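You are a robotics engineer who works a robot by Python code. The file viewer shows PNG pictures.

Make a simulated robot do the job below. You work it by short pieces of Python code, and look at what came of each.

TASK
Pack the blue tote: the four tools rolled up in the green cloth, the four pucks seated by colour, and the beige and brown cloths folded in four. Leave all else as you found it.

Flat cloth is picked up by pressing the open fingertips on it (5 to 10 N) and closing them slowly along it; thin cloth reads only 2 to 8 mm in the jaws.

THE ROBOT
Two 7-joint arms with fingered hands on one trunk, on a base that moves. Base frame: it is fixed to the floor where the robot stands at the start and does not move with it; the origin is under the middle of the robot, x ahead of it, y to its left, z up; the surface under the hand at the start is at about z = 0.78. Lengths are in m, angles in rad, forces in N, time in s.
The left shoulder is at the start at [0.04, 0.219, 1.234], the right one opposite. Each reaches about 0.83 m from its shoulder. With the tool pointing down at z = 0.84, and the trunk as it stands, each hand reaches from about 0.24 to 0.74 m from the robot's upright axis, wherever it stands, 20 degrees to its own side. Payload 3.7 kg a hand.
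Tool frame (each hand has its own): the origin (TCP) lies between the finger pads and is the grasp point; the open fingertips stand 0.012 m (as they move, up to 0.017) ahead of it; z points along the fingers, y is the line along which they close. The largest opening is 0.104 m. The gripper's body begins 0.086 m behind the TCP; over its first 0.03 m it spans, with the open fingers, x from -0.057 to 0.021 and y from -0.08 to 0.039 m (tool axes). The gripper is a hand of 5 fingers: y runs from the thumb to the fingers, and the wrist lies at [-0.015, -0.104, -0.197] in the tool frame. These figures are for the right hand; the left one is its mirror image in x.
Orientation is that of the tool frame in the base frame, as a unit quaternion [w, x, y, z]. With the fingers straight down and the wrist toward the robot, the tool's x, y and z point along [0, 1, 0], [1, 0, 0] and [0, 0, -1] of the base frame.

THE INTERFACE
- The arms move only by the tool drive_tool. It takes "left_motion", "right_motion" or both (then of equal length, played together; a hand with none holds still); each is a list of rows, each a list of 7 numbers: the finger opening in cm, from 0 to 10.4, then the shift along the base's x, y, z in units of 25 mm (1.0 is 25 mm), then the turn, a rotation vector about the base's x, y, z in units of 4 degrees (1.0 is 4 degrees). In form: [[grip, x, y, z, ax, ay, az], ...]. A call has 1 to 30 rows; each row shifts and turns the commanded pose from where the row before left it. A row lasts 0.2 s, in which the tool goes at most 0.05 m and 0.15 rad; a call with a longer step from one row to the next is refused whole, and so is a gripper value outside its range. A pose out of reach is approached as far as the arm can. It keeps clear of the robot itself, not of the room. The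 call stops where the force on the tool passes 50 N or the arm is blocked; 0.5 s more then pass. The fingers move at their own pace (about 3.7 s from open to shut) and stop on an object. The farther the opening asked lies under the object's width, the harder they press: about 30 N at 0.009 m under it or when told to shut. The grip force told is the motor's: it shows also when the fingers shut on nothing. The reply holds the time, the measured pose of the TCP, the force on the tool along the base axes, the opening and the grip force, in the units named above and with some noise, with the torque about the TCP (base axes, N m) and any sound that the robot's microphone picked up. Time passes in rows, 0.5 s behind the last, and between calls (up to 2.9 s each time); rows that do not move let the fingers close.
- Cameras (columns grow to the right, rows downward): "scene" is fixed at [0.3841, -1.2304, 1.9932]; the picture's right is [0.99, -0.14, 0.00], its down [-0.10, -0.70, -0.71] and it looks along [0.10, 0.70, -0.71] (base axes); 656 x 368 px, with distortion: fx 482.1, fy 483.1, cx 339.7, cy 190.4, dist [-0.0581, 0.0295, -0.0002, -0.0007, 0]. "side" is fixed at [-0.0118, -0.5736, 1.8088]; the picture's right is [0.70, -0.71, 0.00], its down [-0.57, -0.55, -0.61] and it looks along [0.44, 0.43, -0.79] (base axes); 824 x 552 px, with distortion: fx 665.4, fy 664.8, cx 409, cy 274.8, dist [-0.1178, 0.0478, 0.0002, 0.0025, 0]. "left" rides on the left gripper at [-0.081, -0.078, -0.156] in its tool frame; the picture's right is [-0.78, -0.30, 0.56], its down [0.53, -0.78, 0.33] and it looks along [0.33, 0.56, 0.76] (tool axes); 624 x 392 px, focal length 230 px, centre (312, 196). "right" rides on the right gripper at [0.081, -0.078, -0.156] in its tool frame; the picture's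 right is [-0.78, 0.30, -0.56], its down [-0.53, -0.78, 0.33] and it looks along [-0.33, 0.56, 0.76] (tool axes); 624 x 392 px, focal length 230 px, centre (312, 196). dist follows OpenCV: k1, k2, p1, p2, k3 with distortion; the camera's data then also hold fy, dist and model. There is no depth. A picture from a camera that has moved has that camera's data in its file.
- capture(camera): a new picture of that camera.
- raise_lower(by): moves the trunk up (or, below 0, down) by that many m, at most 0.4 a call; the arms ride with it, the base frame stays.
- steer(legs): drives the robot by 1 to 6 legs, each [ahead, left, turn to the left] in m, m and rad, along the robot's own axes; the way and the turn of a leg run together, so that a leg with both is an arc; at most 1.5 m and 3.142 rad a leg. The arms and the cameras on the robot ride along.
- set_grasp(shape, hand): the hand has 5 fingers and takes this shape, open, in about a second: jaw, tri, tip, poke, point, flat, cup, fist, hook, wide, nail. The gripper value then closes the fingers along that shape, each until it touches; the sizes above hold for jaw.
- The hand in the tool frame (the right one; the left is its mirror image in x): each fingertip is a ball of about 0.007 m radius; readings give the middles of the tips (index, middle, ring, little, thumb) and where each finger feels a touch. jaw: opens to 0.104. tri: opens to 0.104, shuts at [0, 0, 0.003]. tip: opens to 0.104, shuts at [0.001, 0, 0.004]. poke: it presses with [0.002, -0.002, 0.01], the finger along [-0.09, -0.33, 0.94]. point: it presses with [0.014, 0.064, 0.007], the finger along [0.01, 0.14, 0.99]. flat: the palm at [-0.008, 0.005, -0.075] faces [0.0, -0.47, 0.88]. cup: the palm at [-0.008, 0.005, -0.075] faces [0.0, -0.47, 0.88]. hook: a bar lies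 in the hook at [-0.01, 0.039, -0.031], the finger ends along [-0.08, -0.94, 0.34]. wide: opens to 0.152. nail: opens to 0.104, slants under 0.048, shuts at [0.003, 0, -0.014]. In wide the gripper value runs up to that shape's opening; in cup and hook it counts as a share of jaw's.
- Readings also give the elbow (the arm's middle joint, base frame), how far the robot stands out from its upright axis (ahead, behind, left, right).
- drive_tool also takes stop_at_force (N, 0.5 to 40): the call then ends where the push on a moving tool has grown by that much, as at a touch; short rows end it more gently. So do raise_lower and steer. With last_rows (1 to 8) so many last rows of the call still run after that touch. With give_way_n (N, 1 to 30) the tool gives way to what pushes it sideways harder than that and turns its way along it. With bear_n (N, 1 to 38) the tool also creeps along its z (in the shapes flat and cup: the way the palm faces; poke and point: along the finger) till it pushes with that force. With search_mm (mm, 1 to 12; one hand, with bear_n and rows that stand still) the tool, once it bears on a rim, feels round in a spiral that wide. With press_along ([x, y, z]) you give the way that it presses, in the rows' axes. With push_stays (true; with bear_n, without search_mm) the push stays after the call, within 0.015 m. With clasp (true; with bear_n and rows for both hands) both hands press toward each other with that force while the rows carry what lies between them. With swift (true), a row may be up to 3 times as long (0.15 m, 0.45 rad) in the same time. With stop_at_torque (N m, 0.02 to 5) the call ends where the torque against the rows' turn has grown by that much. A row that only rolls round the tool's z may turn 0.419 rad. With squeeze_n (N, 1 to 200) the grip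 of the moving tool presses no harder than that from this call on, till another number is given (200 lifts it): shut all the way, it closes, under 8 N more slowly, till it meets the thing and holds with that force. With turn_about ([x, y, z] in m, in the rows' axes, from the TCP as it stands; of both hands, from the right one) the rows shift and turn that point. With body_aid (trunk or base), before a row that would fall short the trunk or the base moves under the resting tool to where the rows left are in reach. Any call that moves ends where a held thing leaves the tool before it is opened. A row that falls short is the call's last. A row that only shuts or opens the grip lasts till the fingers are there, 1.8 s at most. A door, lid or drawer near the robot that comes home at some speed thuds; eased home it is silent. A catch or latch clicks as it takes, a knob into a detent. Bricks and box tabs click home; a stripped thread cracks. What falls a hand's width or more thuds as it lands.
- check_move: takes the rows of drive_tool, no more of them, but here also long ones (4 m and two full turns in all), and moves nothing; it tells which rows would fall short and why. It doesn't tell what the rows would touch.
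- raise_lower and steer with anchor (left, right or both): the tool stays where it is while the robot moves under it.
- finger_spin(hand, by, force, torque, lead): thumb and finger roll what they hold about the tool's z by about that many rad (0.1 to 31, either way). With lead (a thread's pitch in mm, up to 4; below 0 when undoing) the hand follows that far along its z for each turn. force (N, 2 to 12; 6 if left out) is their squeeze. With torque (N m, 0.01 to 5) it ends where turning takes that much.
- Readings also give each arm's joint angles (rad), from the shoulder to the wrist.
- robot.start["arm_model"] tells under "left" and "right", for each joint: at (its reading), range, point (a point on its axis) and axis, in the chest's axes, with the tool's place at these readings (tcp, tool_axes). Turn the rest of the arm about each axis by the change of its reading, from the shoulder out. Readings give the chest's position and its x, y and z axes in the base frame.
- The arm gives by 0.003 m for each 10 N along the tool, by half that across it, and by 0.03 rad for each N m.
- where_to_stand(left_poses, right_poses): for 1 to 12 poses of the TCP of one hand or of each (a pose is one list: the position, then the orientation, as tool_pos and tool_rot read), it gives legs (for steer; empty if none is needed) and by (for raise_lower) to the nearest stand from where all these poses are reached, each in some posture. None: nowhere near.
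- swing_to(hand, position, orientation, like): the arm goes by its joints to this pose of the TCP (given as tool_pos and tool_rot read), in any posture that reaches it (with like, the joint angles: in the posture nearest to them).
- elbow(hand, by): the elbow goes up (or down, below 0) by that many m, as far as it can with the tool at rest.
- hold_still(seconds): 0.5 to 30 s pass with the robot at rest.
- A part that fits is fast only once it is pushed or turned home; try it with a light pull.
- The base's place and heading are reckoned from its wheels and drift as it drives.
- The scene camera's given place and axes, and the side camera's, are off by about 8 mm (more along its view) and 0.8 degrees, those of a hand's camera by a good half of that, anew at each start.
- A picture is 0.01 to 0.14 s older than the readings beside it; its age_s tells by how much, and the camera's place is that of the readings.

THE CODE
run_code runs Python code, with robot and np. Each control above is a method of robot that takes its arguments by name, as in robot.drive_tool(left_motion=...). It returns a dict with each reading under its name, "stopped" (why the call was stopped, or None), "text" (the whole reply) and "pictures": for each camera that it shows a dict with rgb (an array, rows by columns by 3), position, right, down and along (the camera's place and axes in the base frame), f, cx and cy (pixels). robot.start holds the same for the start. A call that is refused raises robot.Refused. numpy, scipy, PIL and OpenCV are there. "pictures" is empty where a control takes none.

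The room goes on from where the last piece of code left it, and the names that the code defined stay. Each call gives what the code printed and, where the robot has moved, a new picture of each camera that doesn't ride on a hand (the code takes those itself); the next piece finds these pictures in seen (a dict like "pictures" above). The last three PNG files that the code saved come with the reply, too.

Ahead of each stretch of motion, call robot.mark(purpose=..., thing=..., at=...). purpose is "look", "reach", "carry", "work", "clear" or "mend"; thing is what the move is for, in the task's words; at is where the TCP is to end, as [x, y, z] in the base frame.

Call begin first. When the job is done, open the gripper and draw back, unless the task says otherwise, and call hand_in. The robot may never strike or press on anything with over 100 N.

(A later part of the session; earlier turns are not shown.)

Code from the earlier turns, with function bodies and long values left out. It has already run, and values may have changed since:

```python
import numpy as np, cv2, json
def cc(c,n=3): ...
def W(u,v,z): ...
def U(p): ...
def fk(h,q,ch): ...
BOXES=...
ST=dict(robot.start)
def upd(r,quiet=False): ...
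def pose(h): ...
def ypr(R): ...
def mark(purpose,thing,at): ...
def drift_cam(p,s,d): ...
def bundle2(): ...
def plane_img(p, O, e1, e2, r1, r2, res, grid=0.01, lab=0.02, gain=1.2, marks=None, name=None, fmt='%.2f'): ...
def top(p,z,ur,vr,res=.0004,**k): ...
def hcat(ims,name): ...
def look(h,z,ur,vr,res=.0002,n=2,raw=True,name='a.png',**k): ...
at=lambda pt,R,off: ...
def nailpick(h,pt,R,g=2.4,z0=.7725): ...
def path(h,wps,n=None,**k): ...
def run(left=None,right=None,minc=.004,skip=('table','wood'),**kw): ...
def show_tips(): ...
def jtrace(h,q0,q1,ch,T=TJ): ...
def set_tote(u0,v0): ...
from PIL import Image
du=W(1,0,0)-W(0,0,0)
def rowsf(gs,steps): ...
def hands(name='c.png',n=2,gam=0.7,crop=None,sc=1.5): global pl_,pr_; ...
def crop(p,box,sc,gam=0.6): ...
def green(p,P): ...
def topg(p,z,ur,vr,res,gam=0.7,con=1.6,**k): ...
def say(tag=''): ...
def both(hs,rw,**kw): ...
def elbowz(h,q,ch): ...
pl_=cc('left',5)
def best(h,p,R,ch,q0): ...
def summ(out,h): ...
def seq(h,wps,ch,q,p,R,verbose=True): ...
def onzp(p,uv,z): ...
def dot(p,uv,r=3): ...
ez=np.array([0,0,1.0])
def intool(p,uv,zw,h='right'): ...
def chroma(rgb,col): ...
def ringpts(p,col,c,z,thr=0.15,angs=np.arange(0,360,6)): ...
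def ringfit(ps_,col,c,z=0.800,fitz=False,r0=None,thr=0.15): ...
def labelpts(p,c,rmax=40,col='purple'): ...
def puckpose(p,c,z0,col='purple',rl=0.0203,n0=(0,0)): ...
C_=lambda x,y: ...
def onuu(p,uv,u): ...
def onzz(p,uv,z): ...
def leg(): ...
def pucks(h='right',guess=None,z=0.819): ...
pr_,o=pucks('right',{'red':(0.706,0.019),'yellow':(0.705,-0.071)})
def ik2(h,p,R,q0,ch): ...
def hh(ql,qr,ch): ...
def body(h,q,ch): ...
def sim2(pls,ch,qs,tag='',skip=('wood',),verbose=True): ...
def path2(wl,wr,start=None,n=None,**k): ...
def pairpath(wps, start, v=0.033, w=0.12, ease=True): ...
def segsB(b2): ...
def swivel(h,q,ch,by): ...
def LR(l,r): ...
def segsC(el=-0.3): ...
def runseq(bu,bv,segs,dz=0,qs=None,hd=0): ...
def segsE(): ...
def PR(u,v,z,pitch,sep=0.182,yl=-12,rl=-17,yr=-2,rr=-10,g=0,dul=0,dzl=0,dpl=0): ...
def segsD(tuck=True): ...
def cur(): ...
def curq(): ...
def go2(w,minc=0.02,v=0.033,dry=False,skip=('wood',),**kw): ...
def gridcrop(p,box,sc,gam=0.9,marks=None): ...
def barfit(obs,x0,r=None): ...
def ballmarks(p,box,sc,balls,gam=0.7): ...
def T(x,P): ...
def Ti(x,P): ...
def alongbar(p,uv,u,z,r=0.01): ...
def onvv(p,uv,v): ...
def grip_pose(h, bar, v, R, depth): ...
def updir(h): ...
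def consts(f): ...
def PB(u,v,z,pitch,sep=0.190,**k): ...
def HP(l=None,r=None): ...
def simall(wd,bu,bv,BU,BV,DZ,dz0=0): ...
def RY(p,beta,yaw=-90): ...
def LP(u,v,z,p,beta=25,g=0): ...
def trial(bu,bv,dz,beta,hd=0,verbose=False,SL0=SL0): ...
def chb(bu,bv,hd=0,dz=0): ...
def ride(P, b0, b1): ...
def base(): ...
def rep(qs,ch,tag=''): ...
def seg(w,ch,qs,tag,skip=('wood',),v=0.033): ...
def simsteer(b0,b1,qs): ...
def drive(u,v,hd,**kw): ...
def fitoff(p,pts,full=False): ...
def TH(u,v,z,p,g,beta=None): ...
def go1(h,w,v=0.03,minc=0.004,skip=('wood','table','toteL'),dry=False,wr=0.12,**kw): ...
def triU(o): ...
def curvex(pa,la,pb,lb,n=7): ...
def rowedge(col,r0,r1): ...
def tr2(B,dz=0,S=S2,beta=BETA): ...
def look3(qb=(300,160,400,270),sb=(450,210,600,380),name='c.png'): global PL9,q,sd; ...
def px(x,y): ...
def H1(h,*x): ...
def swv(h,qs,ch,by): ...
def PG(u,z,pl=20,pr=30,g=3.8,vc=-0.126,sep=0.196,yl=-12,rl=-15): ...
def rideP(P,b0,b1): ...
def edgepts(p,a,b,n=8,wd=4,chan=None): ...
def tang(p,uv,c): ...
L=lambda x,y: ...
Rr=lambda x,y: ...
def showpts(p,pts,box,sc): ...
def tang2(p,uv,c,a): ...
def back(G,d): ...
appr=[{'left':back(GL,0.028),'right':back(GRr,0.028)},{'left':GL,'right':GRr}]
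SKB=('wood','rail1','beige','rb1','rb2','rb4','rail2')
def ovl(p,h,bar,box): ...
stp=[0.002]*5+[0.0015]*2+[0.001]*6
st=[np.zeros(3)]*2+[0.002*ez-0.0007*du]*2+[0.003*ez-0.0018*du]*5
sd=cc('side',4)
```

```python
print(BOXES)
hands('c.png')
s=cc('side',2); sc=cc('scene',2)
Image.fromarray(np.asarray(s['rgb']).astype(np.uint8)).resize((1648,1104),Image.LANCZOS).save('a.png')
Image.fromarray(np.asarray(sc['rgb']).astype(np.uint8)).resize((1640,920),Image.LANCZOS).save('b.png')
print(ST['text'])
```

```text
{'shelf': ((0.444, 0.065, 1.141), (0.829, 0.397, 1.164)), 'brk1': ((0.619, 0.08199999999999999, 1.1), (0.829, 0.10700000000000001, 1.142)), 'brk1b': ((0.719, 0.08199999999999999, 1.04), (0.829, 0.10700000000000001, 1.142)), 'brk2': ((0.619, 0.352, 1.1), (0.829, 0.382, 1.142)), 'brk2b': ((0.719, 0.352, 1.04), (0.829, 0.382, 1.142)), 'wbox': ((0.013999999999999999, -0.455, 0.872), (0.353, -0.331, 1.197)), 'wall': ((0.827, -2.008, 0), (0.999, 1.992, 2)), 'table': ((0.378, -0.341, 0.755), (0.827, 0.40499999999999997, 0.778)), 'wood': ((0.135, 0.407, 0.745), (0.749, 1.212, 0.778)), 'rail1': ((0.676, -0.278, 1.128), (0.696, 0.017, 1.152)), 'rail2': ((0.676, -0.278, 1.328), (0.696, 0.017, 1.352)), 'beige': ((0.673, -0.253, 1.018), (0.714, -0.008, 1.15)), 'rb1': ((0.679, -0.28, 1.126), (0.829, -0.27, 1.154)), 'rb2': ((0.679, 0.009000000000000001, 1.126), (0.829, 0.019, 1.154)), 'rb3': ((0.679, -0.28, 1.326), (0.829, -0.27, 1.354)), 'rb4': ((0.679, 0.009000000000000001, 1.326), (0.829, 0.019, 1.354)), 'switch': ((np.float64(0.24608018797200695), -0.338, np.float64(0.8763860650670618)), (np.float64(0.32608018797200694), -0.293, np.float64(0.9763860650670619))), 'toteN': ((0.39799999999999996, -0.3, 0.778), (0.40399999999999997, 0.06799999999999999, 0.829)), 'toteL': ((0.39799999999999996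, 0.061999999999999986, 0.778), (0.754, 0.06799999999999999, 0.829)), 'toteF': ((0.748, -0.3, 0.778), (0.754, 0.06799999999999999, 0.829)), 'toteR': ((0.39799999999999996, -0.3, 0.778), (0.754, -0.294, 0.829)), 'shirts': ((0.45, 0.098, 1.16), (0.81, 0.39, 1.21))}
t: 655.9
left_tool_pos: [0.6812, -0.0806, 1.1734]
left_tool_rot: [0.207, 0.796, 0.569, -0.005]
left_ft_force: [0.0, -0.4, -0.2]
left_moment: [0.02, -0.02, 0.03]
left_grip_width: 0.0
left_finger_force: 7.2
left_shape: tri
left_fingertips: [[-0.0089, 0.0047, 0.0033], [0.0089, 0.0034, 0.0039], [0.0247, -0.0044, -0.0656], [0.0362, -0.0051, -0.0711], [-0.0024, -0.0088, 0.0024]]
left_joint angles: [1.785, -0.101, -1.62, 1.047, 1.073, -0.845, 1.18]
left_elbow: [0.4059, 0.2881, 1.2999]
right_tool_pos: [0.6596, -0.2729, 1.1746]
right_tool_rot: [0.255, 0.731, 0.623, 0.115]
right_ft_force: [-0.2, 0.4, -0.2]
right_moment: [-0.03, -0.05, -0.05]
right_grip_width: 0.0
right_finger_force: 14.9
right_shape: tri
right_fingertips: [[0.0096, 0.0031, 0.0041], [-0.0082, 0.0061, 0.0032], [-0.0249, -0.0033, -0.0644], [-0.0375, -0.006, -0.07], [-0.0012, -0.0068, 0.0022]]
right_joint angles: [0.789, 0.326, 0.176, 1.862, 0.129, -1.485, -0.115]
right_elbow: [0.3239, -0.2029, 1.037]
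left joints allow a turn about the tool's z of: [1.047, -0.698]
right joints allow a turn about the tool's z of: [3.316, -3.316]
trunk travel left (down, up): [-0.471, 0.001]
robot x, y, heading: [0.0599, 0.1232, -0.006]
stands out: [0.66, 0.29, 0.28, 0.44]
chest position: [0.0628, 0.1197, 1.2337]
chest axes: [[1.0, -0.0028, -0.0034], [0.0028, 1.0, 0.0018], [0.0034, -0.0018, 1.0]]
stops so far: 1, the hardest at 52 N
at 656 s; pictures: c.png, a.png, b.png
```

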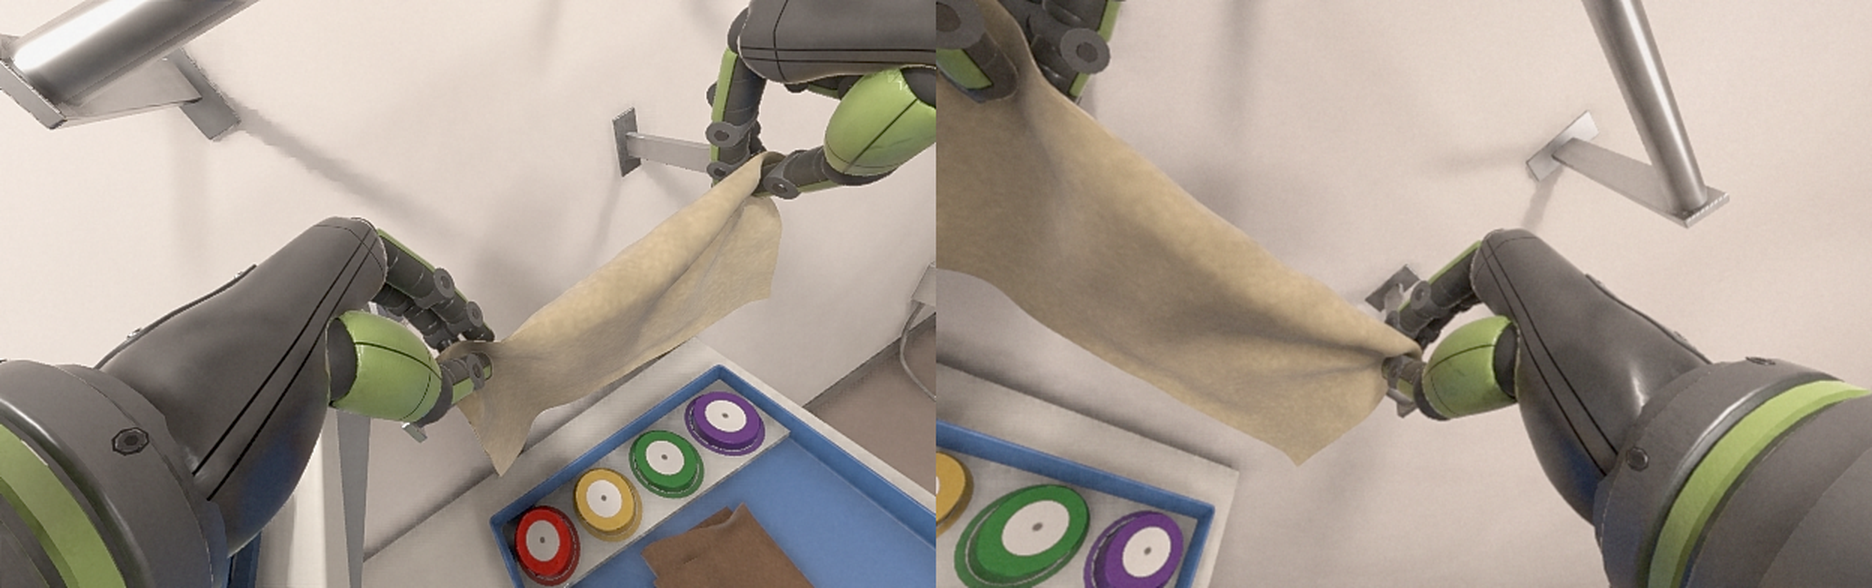

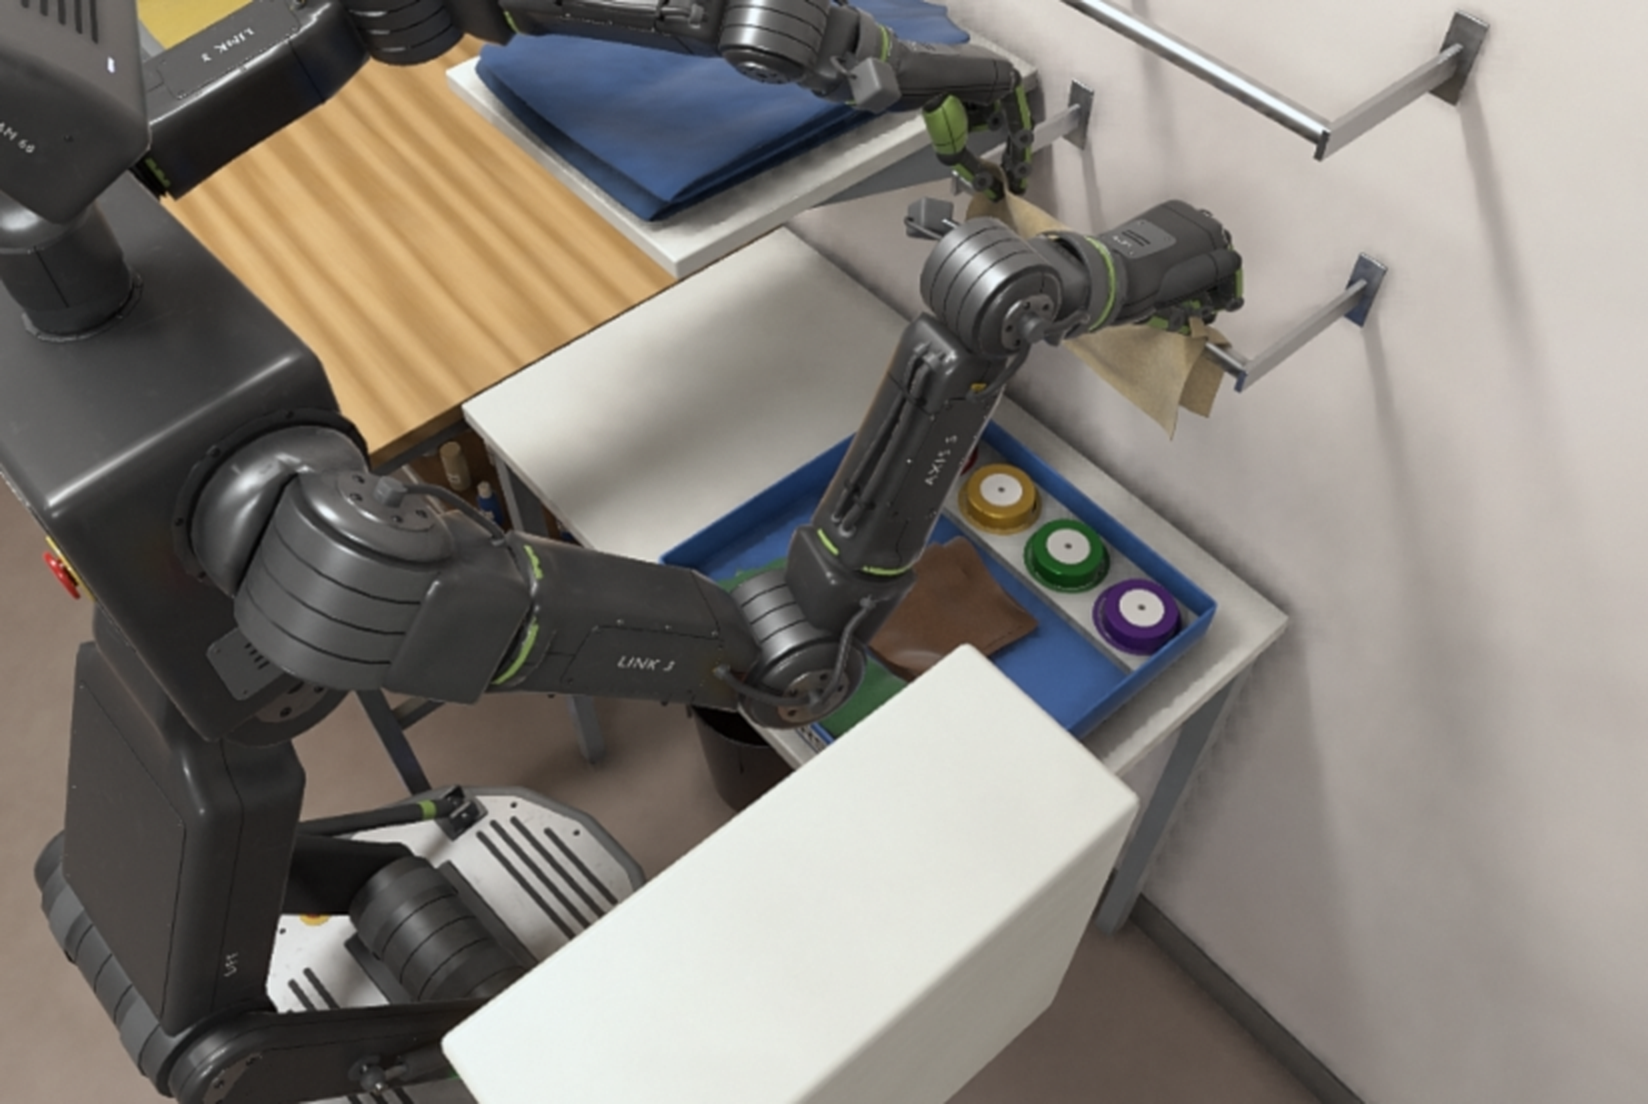

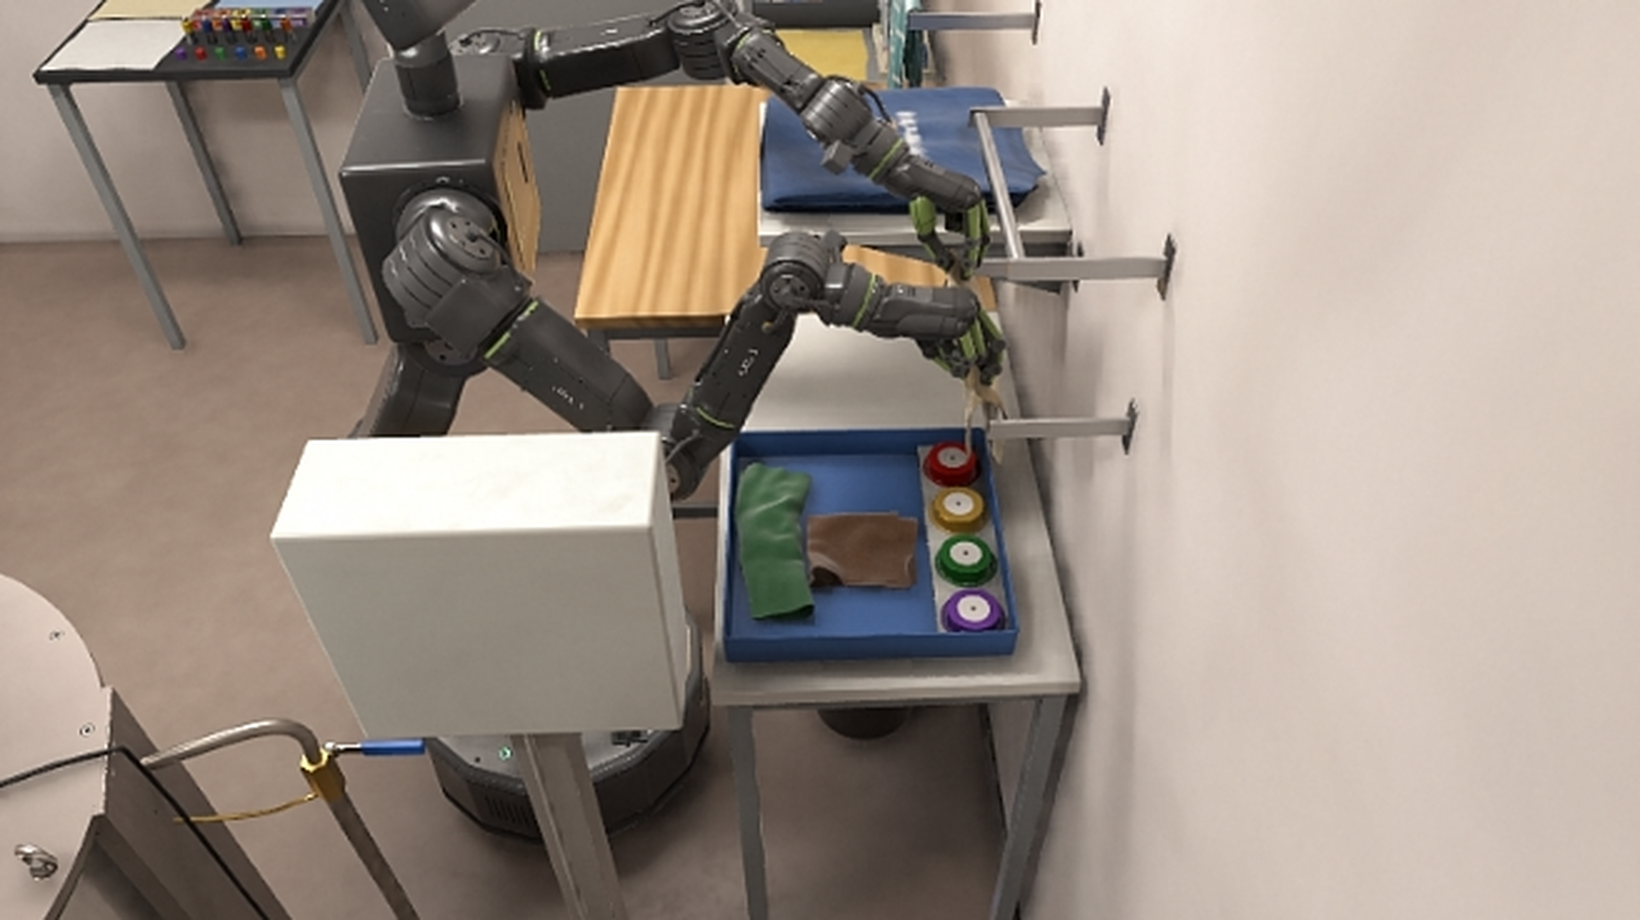

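```python
vc=-0.1266
print([ (U(pose(h)[0]).round(4),np.round(ypr(pose(h)[1]),1)) for h in ('left','right')])
w=[PB(0.650,vc,1.198,32,sep=0.193,dpl=-10,rl=-15),PB(0.605,vc,1.228,34,sep=0.192,dpl=-6)]
go2(w,v=0.02,dry=True,skip=('wood','rail1','beige'))
```

```text
[(array([ 0.6853, -0.0293,  1.1734]), array([-12.1,  18.9, -14.9])), (array([ 0.6782, -0.2227,  1.1746]), array([ -2.,  31., -10.]))]
sim 6 hh (0.033, 'cam', 'cam', 1)
     l (0.04, 'rail2', 'knuckle', 2) err 0.000 body 0.154 lim 0.30 elb [0.38 0.36 1.33] [ 1.89  0.04 -1.6   1.49  0.81 -0.98  1.56]
     r (0.05, 'rail2', 'knuckle', 1) err 0.000 body 0.160 lim 0.28 elb [ 0.34 -0.19  1.05] [ 0.82  0.37  0.24  2.11  0.19 -1.73 -0.11]
 check: ['every row is in reach']
at 656 s; pictures: scene, side
```

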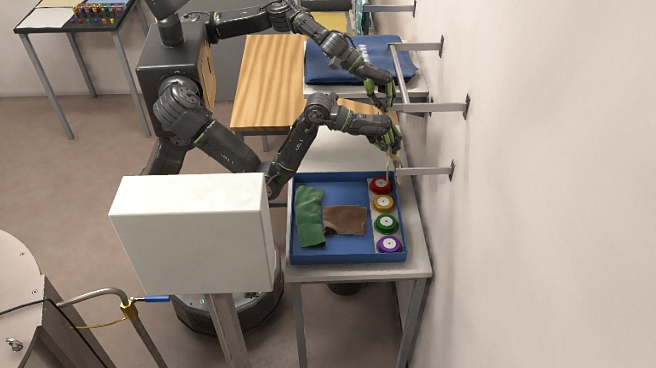

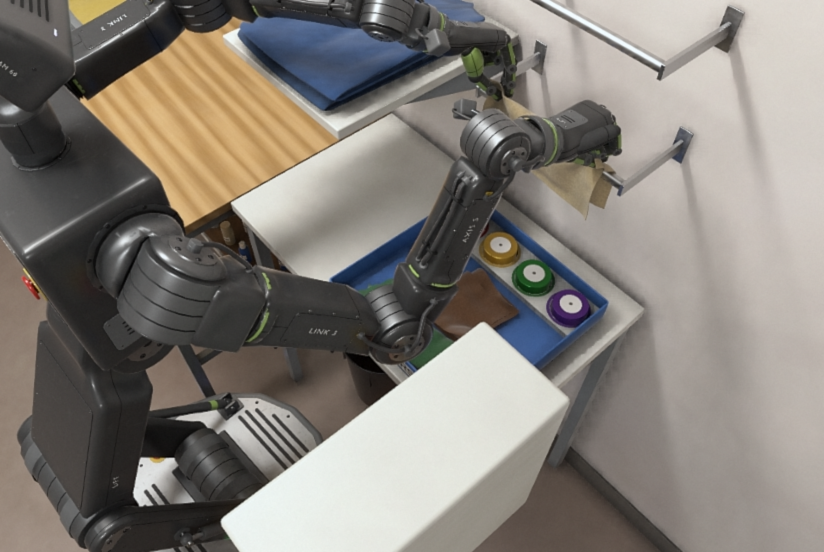

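```python
mark('carry','beige cloth',W(0.605,vc,1.228))
w=[PB(0.650,vc,1.200,32,sep=0.193,dpl=-10,rl=-15),PB(0.605,vc,1.232,34,sep=0.192,dpl=-6)]
go2(w,v=0.014,skip=('wood','rail1','beige'),squeeze_n=15)
say(); hands('c.png')
print(U(np.array(ST['left_elbow'])).round(3),U(np.array(ST['right_elbow'])).round(3),ST['left_joint angles'],ST['right_joint angles'])
```

```text
sim 9 hh (0.033, 'cam', 'cam', 3)
     l (0.038, 'rail2', 'knuckle', 4) err 0.000 body 0.154 lim 0.30 elb [0.38 0.36 1.33] [ 1.89  0.04 -1.6   1.49  0.82 -0.98  1.55]
     r (0.048, 'rail2', 'knuckle', 2) err 0.000 body 0.159 lim 0.27 elb [ 0.34 -0.19  1.05] [ 0.83  0.37  0.23  2.11  0.19 -1.74 -0.11]
 check: ['every row is in reach']
t 658.5 stopped: None | base [0.0599, 0.1232, -0.006] chest z 1.2327
  left uvz [ 0.6109 -0.0306  1.2296] ypr [-11.8  27.9 -17.2] F [0.0, -0.4, 0.0] w 0.0 gf 7.2 elb [0.37 0.36 1.34] q [ 1.9   0.04 -1.59  1.5   0.82 -0.98  1.56] (0.052, 'rail2', 'knuckle')
  right uvz [ 0.6044 -0.223   1.2322] ypr [ -2.1  33.9 -10. ] F [0.0, 0.0, -0.3] w 0.0 gf 15.0 elb [ 0.34 -0.19  1.05] q [ 0.84  0.38  0.23  2.12  0.19 -1.76 -0.1 ] (0.066, 'switch', 'upper')
   {"left joints allow a turn about the tool's z of": [0.698, -1.222], "right joints allow a turn about the tool's z of": [2.793, -3.665], 'stops so far': '1, the hardest at 52 N'}
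 left w 0.0 gf 7.2 [[-0.0089, 0.0047, 0.0033], [0.0089, 0.0034, 0.0039], [-0.0024, -0.0088, 0.0024]]
 right w 0.0 gf 15.0 [[0.0096, 0.0031, 0.0041], [-0.0082, 0.0061, 0.0032], [-0.0012, -0.0068, 0.0022]]
[0.374 0.363 1.335] [ 0.344 -0.194  1.052] [1.897, 0.044, -1.593, 1.503, 0.824, -0.983, 1.555] [0.841, 0.377, 0.229, 2.115, 0.194, -1.756, -0.105]
at 659 s; pictures: scene, side, c.png
```

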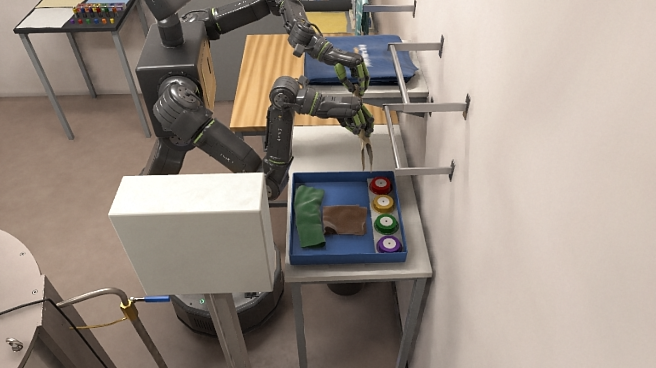

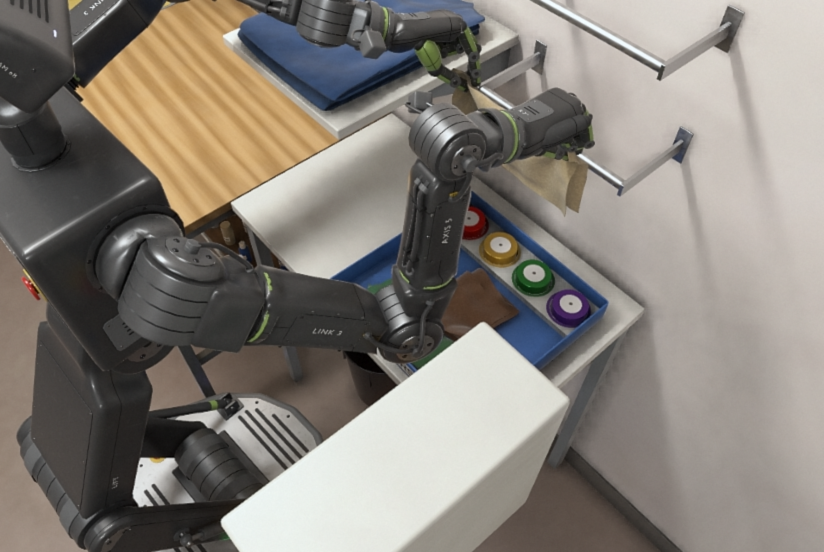

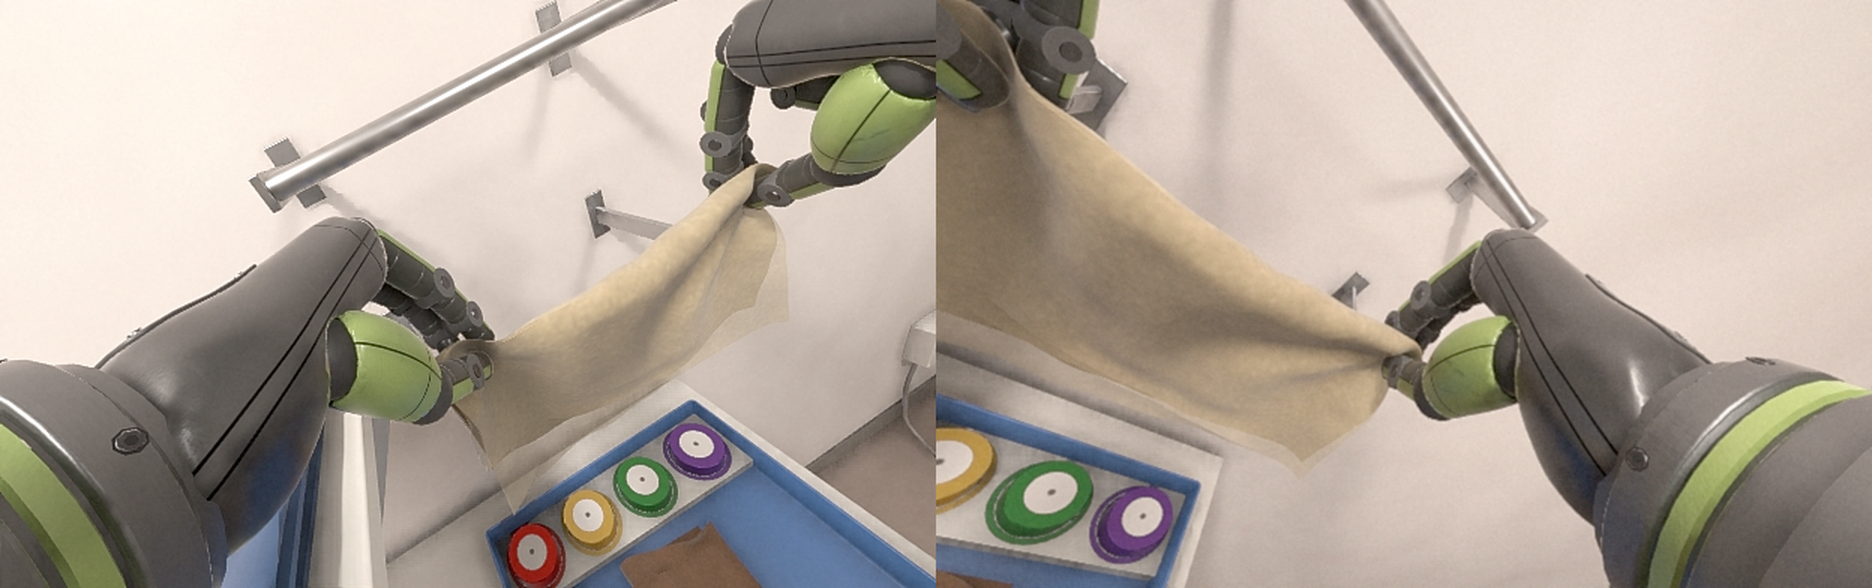

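```python
BOXES.pop('beige',None)
qs=curq(); b0=base(); print(b0)
for b1 in [(-0.16,0.18,0)]:
    ch=simsteer(b0,b1,qs)
    print([U(fk(h,qs[h],ch)[0]).round(3) for h in qs])
    q2=seg([PB(0.372,vc+0.11,1.15,38),PB(0.377,vc+0.12,1.04,38),PB(0.425,vc+0.16,0.985,38)],ch,qs,'desc')
    ch2=simsteer(b1,(-0.01,0.132,0),q2)
    print([U(fk(h,q2[h],ch2)[0]).round(3) for h in qs])
s=cc('side',2); sc=cc('scene',2)
hcat([crop(s,(400,20,660,260),3.5),crop(sc,(300,30,460,200),5)],'a.png')
```

```text
(0.05049401035315087, 0.1273444341871913, -0.34377467707849396)
  steer {'left': (0.051, 'rail2', 'knuckle'), 'right': (0.068, 'switch', 'upper')}
   at l [0.397 0.027 1.235] elb [0.16 0.42 1.34] [ 1.9   0.04 -1.59  1.5   0.82 -0.98  1.56] (0.077, 'shirts', 'knuckle')
   at r [ 0.392 -0.165  1.237] elb [ 0.14 -0.14  1.05] [ 0.84  0.38  0.23  2.12  0.19 -1.76 -0.1 ] (0.128, 'wbox', 'elbow')
[array([0.397, 0.027, 1.235]), array([ 0.392, -0.165,  1.237])]
desc 12 hh (0.032, 'cam', 'cam', 3)
     l (0.049, 'shelf', 'knuckle', 6) err 0.000 body 0.162 lim 0.46 elb [0.16 0.5  1.17] [ 1.37  0.29 -1.87  1.59 -0.21 -0.81  2.07]
     r (0.126, 'shelf', 'knuckle', 11) err 0.000 body 0.051 lim 0.18 elb [-0.03 -0.06  0.93] [ 0.17  0.11  0.    2.   -0.25 -0.9   0.18]
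  steer {'left': (0.028, 'shelf', 'wrist'), 'right': (0.086, 'shelf', 'cam')}
   at l [0.581 0.08  0.983] elb [0.31 0.45 1.17] [ 1.37  0.29 -1.87  1.59 -0.21 -0.81  2.07] (0.028, 'shelf', 'wrist')
   at r [ 0.575 -0.11   0.985] elb [ 0.12 -0.11  0.93] [ 0.17  0.11  0.    2.   -0.25 -0.9   0.18] (0.086, 'shelf', 'cam')
[array([0.581, 0.08 , 0.983]), array([ 0.575, -0.11 ,  0.985])]
at 660 s; pictures: a.png
```

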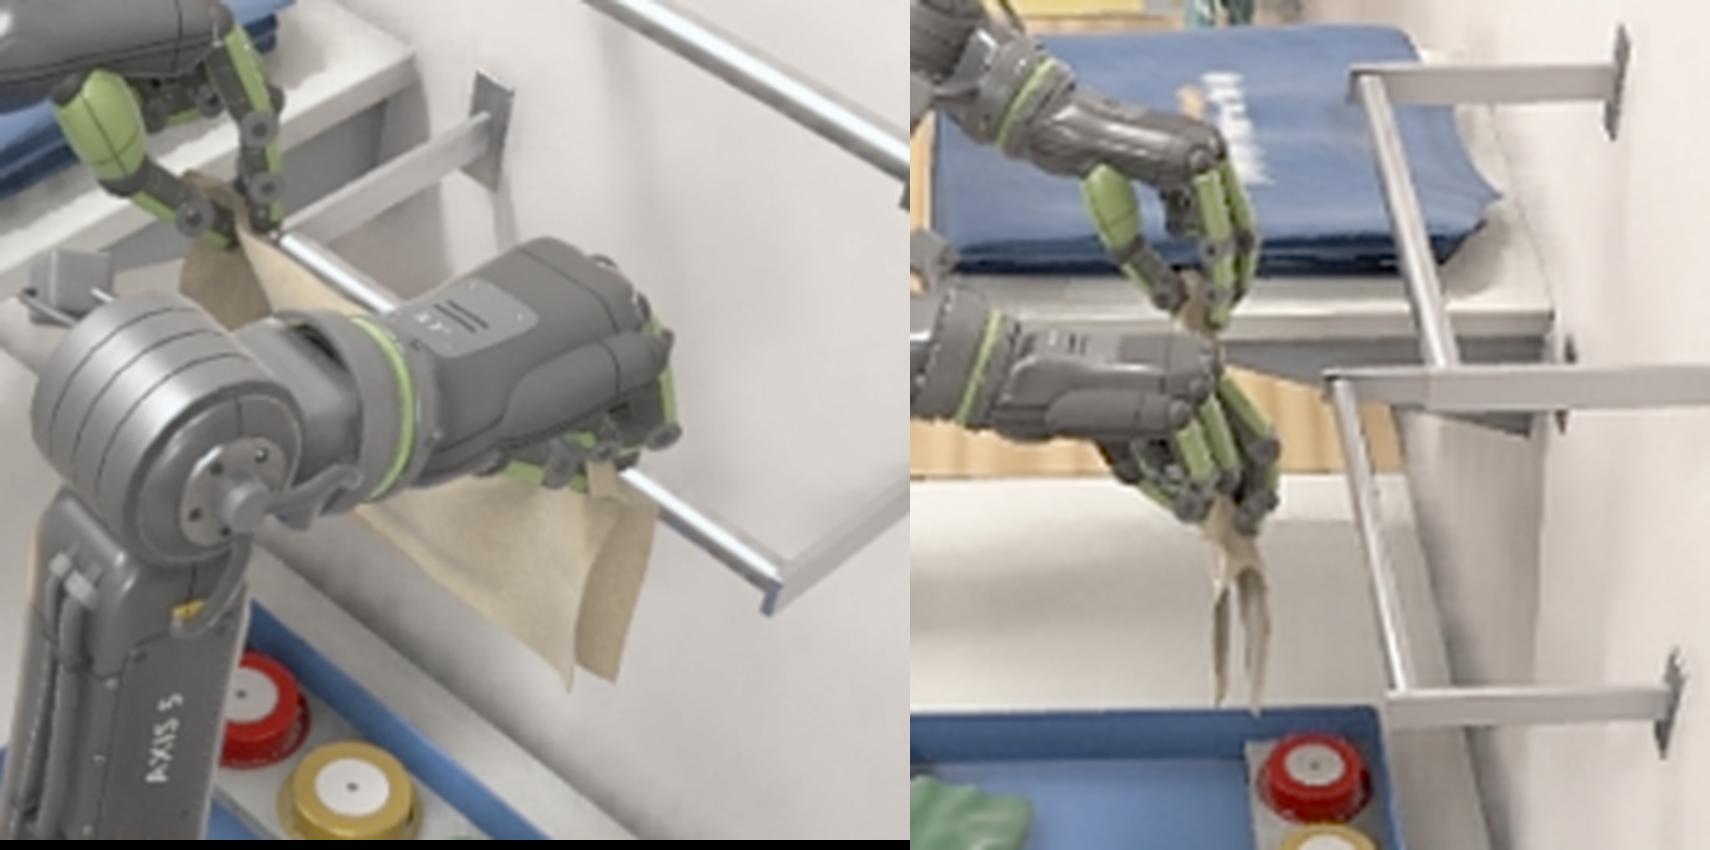

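```python
mark('carry','beige cloth',W(0.392,-0.069,1.236))
drive(-0.16,0.18,0)
say()
w=[PB(0.372,vc+0.11,1.15,38,sep=0.192),PB(0.377,vc+0.12,1.04,38,sep=0.192),PB(0.425,vc+0.16,0.985,38,sep=0.192)]
go2(w,dry=True); hands('c.png')
```

```text
leg [-0.206  0.068  0.006]
t 662.7 stopped: None | base [-0.1573, 0.1882, 0.004] chest z 1.2328
  left uvz [0.3954 0.0285 1.2306] ypr [-11.2  28.  -17.3] F [0.2, -0.6, 0.2] w 0.0 gf 6.4 elb [0.16 0.42 1.34] q [ 1.9   0.04 -1.59  1.5   0.82 -0.98  1.56] (0.078, 'shirts', 'knuckle')
  right uvz [ 0.3911 -0.1641  1.2332] ypr [ -1.2  34.2 -10.5] F [0.1, 0.1, -0.3] w 0.0 gf 15.0 elb [ 0.13 -0.14  1.05] q [ 0.84  0.38  0.23  2.12  0.19 -1.75 -0.11] (0.128, 'wbox', 'elbow')
   {'stops so far': '1, the hardest at 52 N'}
 left w 0.0 gf 6.4 [[-0.0089, 0.0047, 0.0033], [0.0089, 0.0034, 0.0039], [-0.0024, -0.0088, 0.0024]]
 right w 0.0 gf 15.0 [[0.0096, 0.0031, 0.0041], [-0.0082, 0.0061, 0.0032], [-0.0012, -0.0068, 0.0022]]
sim 12 hh (0.034, 'cam', 'cam', 2)
     l (0.049, 'shelf', 'knuckle', 6) err 0.000 body 0.162 lim 0.46 elb [0.15 0.5  1.16] [ 1.37  0.29 -1.86  1.56 -0.21 -0.78  2.06]
     r (0.127, 'shelf', 'knuckle', 11) err 0.000 body 0.051 lim 0.20 elb [-0.03 -0.06  0.93] [ 0.18  0.11  0.02  1.99 -0.25 -0.9   0.17]
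 check: ['every row is in reach']
at 664 s; pictures: scene, side, c.png
```

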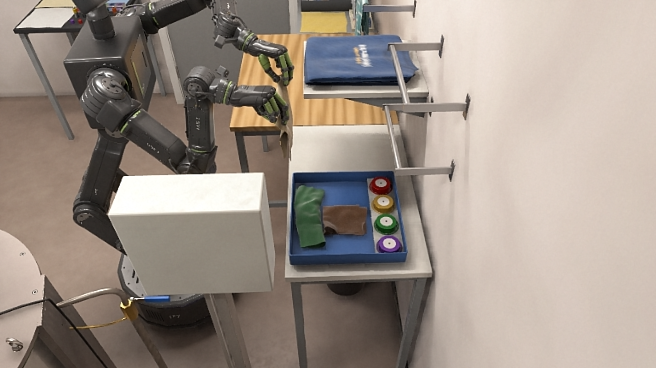

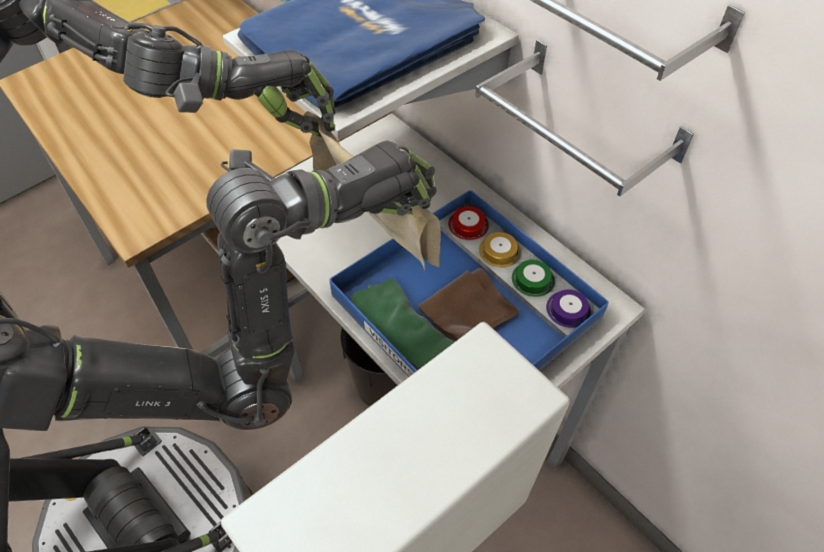

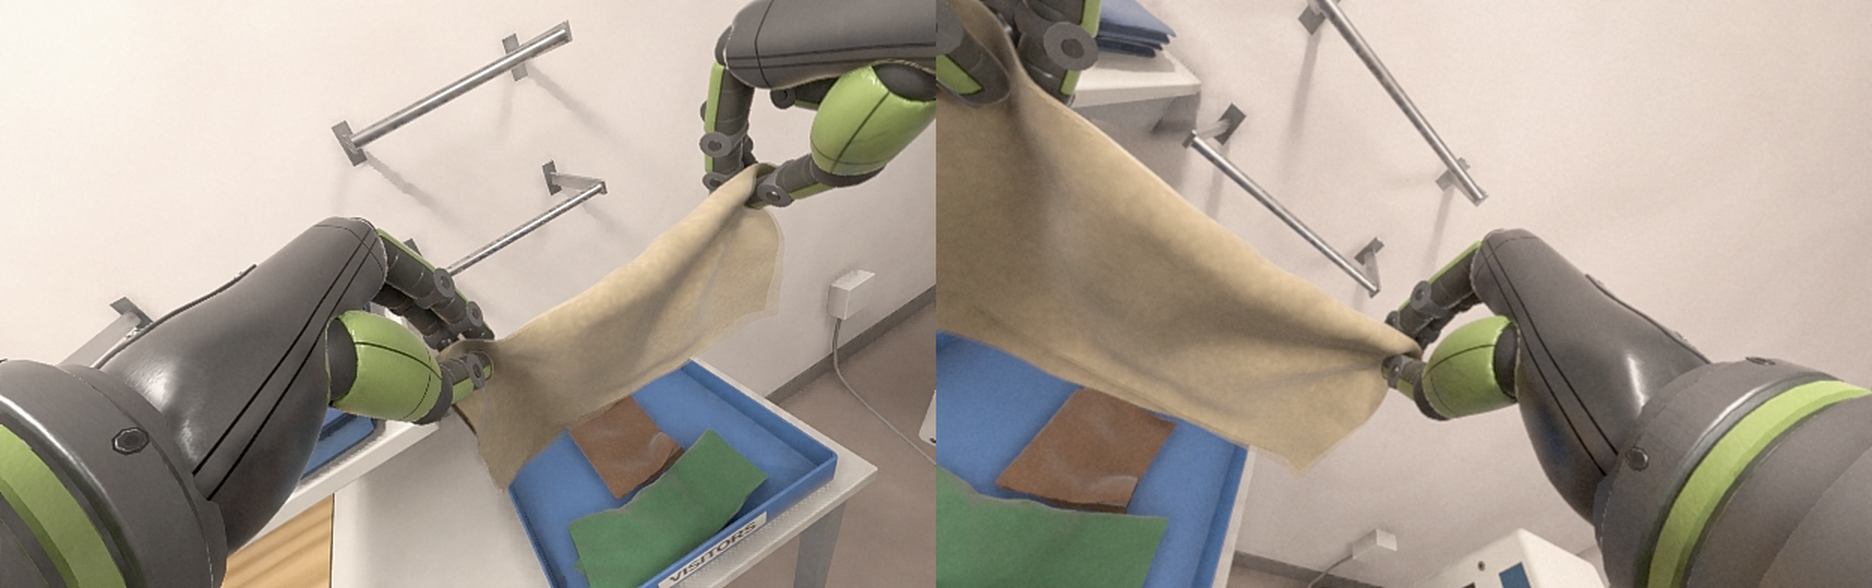

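```python
w=[PB(0.372,vc+0.11,1.15,38,sep=0.192),PB(0.377,vc+0.12,1.04,38,sep=0.192),PB(0.425,vc+0.16,0.985,38,sep=0.192)]
mark('carry','beige cloth',W(0.425,vc+0.16,0.985))
go2(w,v=0.026)
if ST['stopped'] is None:
    upd(robot.elbow(hand='left',by=-0.1))
say('down')
simsteer(base(),(-0.01,0.132,0),curq())
hands('c.png',2)
```

```text
sim 15 hh (0.034, 'cam', 'cam', 2)
     l (0.049, 'shelf', 'knuckle', 7) err 0.000 body 0.161 lim 0.45 elb [0.15 0.5  1.16] [ 1.36  0.29 -1.85  1.56 -0.21 -0.78  2.05]
     r (0.127, 'shelf', 'knuckle', 14) err 0.000 body 0.051 lim 0.20 elb [-0.03 -0.06  0.93] [ 0.18  0.1   0.02  1.99 -0.25 -0.9   0.17]
 check: ['every row is in reach']
t 668.1 stopped: None | base [-0.1573, 0.1882, 0.004] chest z 1.2329
  left uvz [0.4329 0.1278 0.9826] ypr [-12.1  37.7 -16.8] F [-0.1, -0.9, 0.3] w 0.0 gf 6.8 elb [0.15 0.5  1.16] q [ 1.36  0.29 -1.84  1.57 -0.2  -0.78  2.04] (0.072, 'shelf', 'knuckle')
  right uvz [ 0.4264 -0.0631  0.984 ] ypr [ -1.8  37.8 -10. ] F [0.0, 0.0, -0.5] w 0.0 gf 14.9 elb [-0.03 -0.1   0.93] q [ 0.18  0.22 -0.07  2.   -0.26 -0.94  0.31] (0.126, 'shelf', 'knuckle')
   {"left joints allow a turn about the tool's z of": [5.76, -2.618], "right joints allow a turn about the tool's z of": [0.524, -4.887], 'stops so far': '1, the hardest at 52 N'}
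t 669.5 stopped: None | base [-0.1573, 0.1882, 0.004] chest z 1.2324
  left uvz [0.4328 0.1286 0.9831] ypr [-11.7  37.9 -17. ] F [0.2, -0.6, -0.1] w 0.0 gf 6.8 elb [0.11 0.49 1.06] q [ 0.97  0.29 -1.32  1.57 -0.15 -0.71  1.46] (0.072, 'shelf', 'knuckle')
  right uvz [ 0.4262 -0.0633  0.984 ] ypr [ -1.8  37.8 -10. ] F [0.1, -0.1, 0.0] w 0.0 gf 14.7 elb [-0.03 -0.1   0.93] q [ 0.18  0.22 -0.07  2.   -0.26 -0.94  0.31] (0.126, 'shelf', 'knuckle')
   {'stops so far': '1, the hardest at 52 N'}
down left w 0.0 gf 6.8 [[-0.0089, 0.0047, 0.0033], [0.0089, 0.0034, 0.0039], [-0.0024, -0.0088, 0.0024]]
down right w 0.0 gf 14.7 [[0.0096, 0.0031, 0.0041], [-0.0082, 0.0061, 0.0032], [-0.0012, -0.0068, 0.0022]]
  steer {'left': (0.02, 'shelf', 'wrist'), 'right': (0.084, 'shelf', 'cam')}
   at l [0.586 0.079 0.988] elb [0.27 0.45 1.06] [ 0.97  0.29 -1.32  1.57 -0.15 -0.71  1.46] (0.02, 'shelf', 'wrist')
   at r [ 0.578 -0.112  0.988] elb [ 0.13 -0.15  0.93] [ 0.18  0.22 -0.07  2.   -0.26 -0.94  0.31] (0.084, 'shelf', 'cam')
at 670 s; pictures: scene, side, c.png
```

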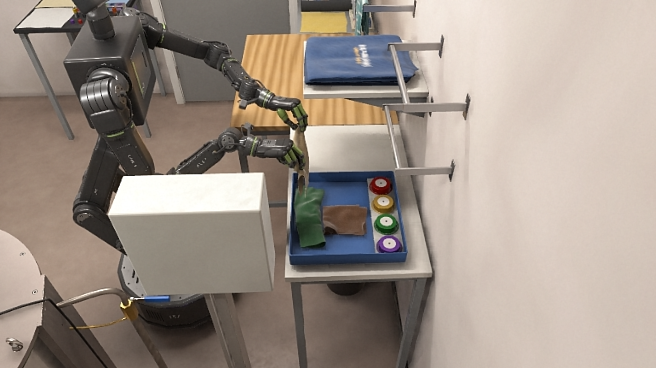

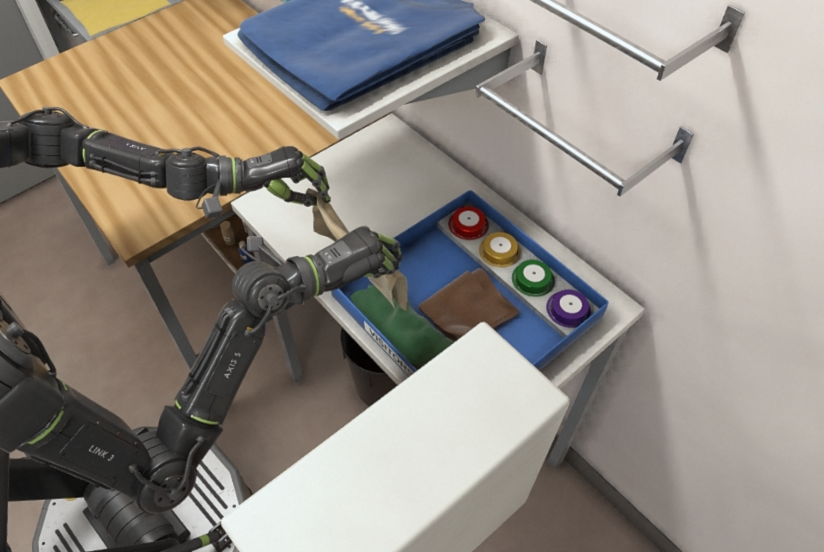

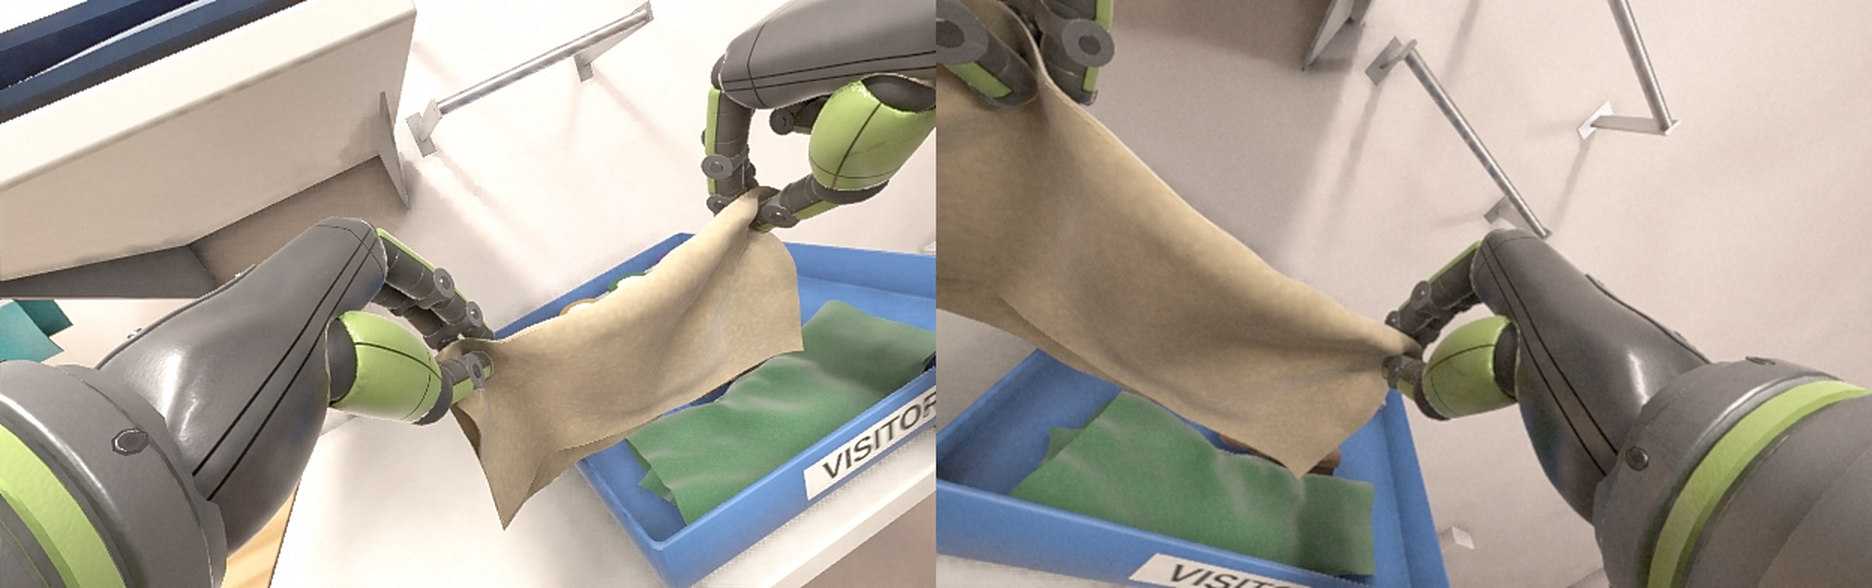

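```python
mark('carry','beige cloth',W(0.582,-0.016,0.987))
drive(-0.01,0.132,0)
say('in')
hands('c.png',3)
s=cc('side',3); sc=cc('scene',3)
hcat([crop(s,(300,130,620,380),3.2),crop(sc,(280,120,420,270),5.3)],'d.png')
lay1=[PB(0.635,-0.012,0.968,38,0.192,dzl=0.008),PB(0.660,-0.014,0.940,38,0.191,dzl=0.02),PB(0.653,-0.012,0.918,38,0.190,dzl=0.026),PB(0.624,-0.009,0.899,37,0.189,dzl=0.030)]
go2(lay1,dry=True,v=0.015)
```

```text
leg [ 0.157 -0.056 -0.004]
t 671.7 stopped: None | base [0.0058, 0.1367, -0.001] chest z 1.2323
  left uvz [0.5942 0.0815 0.9824] ypr [-12.1  37.9 -17. ] F [0.0, -0.7, -0.3] w 0.0 gf 6.7 elb [0.27 0.45 1.06] q [ 0.97  0.29 -1.32  1.57 -0.15 -0.71  1.46] (0.02, 'shelf', 'wrist')
  right uvz [ 0.5866 -0.1098  0.9839] ypr [-2.2 37.8 -9.9] F [-0.1, 0.0, -0.2] w 0.0 gf 14.9 elb [ 0.13 -0.14  0.93] q [ 0.18  0.22 -0.07  2.   -0.26 -0.94  0.31] (0.083, 'shelf', 'cam')
   {'stops so far': '1, the hardest at 52 N'}
in left w 0.0 gf 6.7 [[-0.0089, 0.0047, 0.0033], [0.0089, 0.0034, 0.0039], [-0.0024, -0.0088, 0.0024]]
in right w 0.0 gf 14.9 [[0.0096, 0.0031, 0.0041], [-0.0082, 0.0061, 0.0032], [-0.0012, -0.0068, 0.0022]]
sim 13 hh (0.033, 'cam', 'cam', 0)
     l (0.019, 'shelf', 'wrist', 1) err 0.000 body 0.137 lim 0.54 elb [0.27 0.42 1.04] [ 0.91  0.2  -1.29  1.27 -0.26 -0.5   1.5 ]
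     r (0.085, 'shelf', 'cam', 0) err 0.000 body 0.064 lim 0.54 elb [ 0.14 -0.12  0.93] [ 0.2   0.15 -0.06  1.66 -0.39 -0.65  0.4 ]
 check: ['every row is in reach']
at 674 s; pictures: scene, side, c.png, d.png
```

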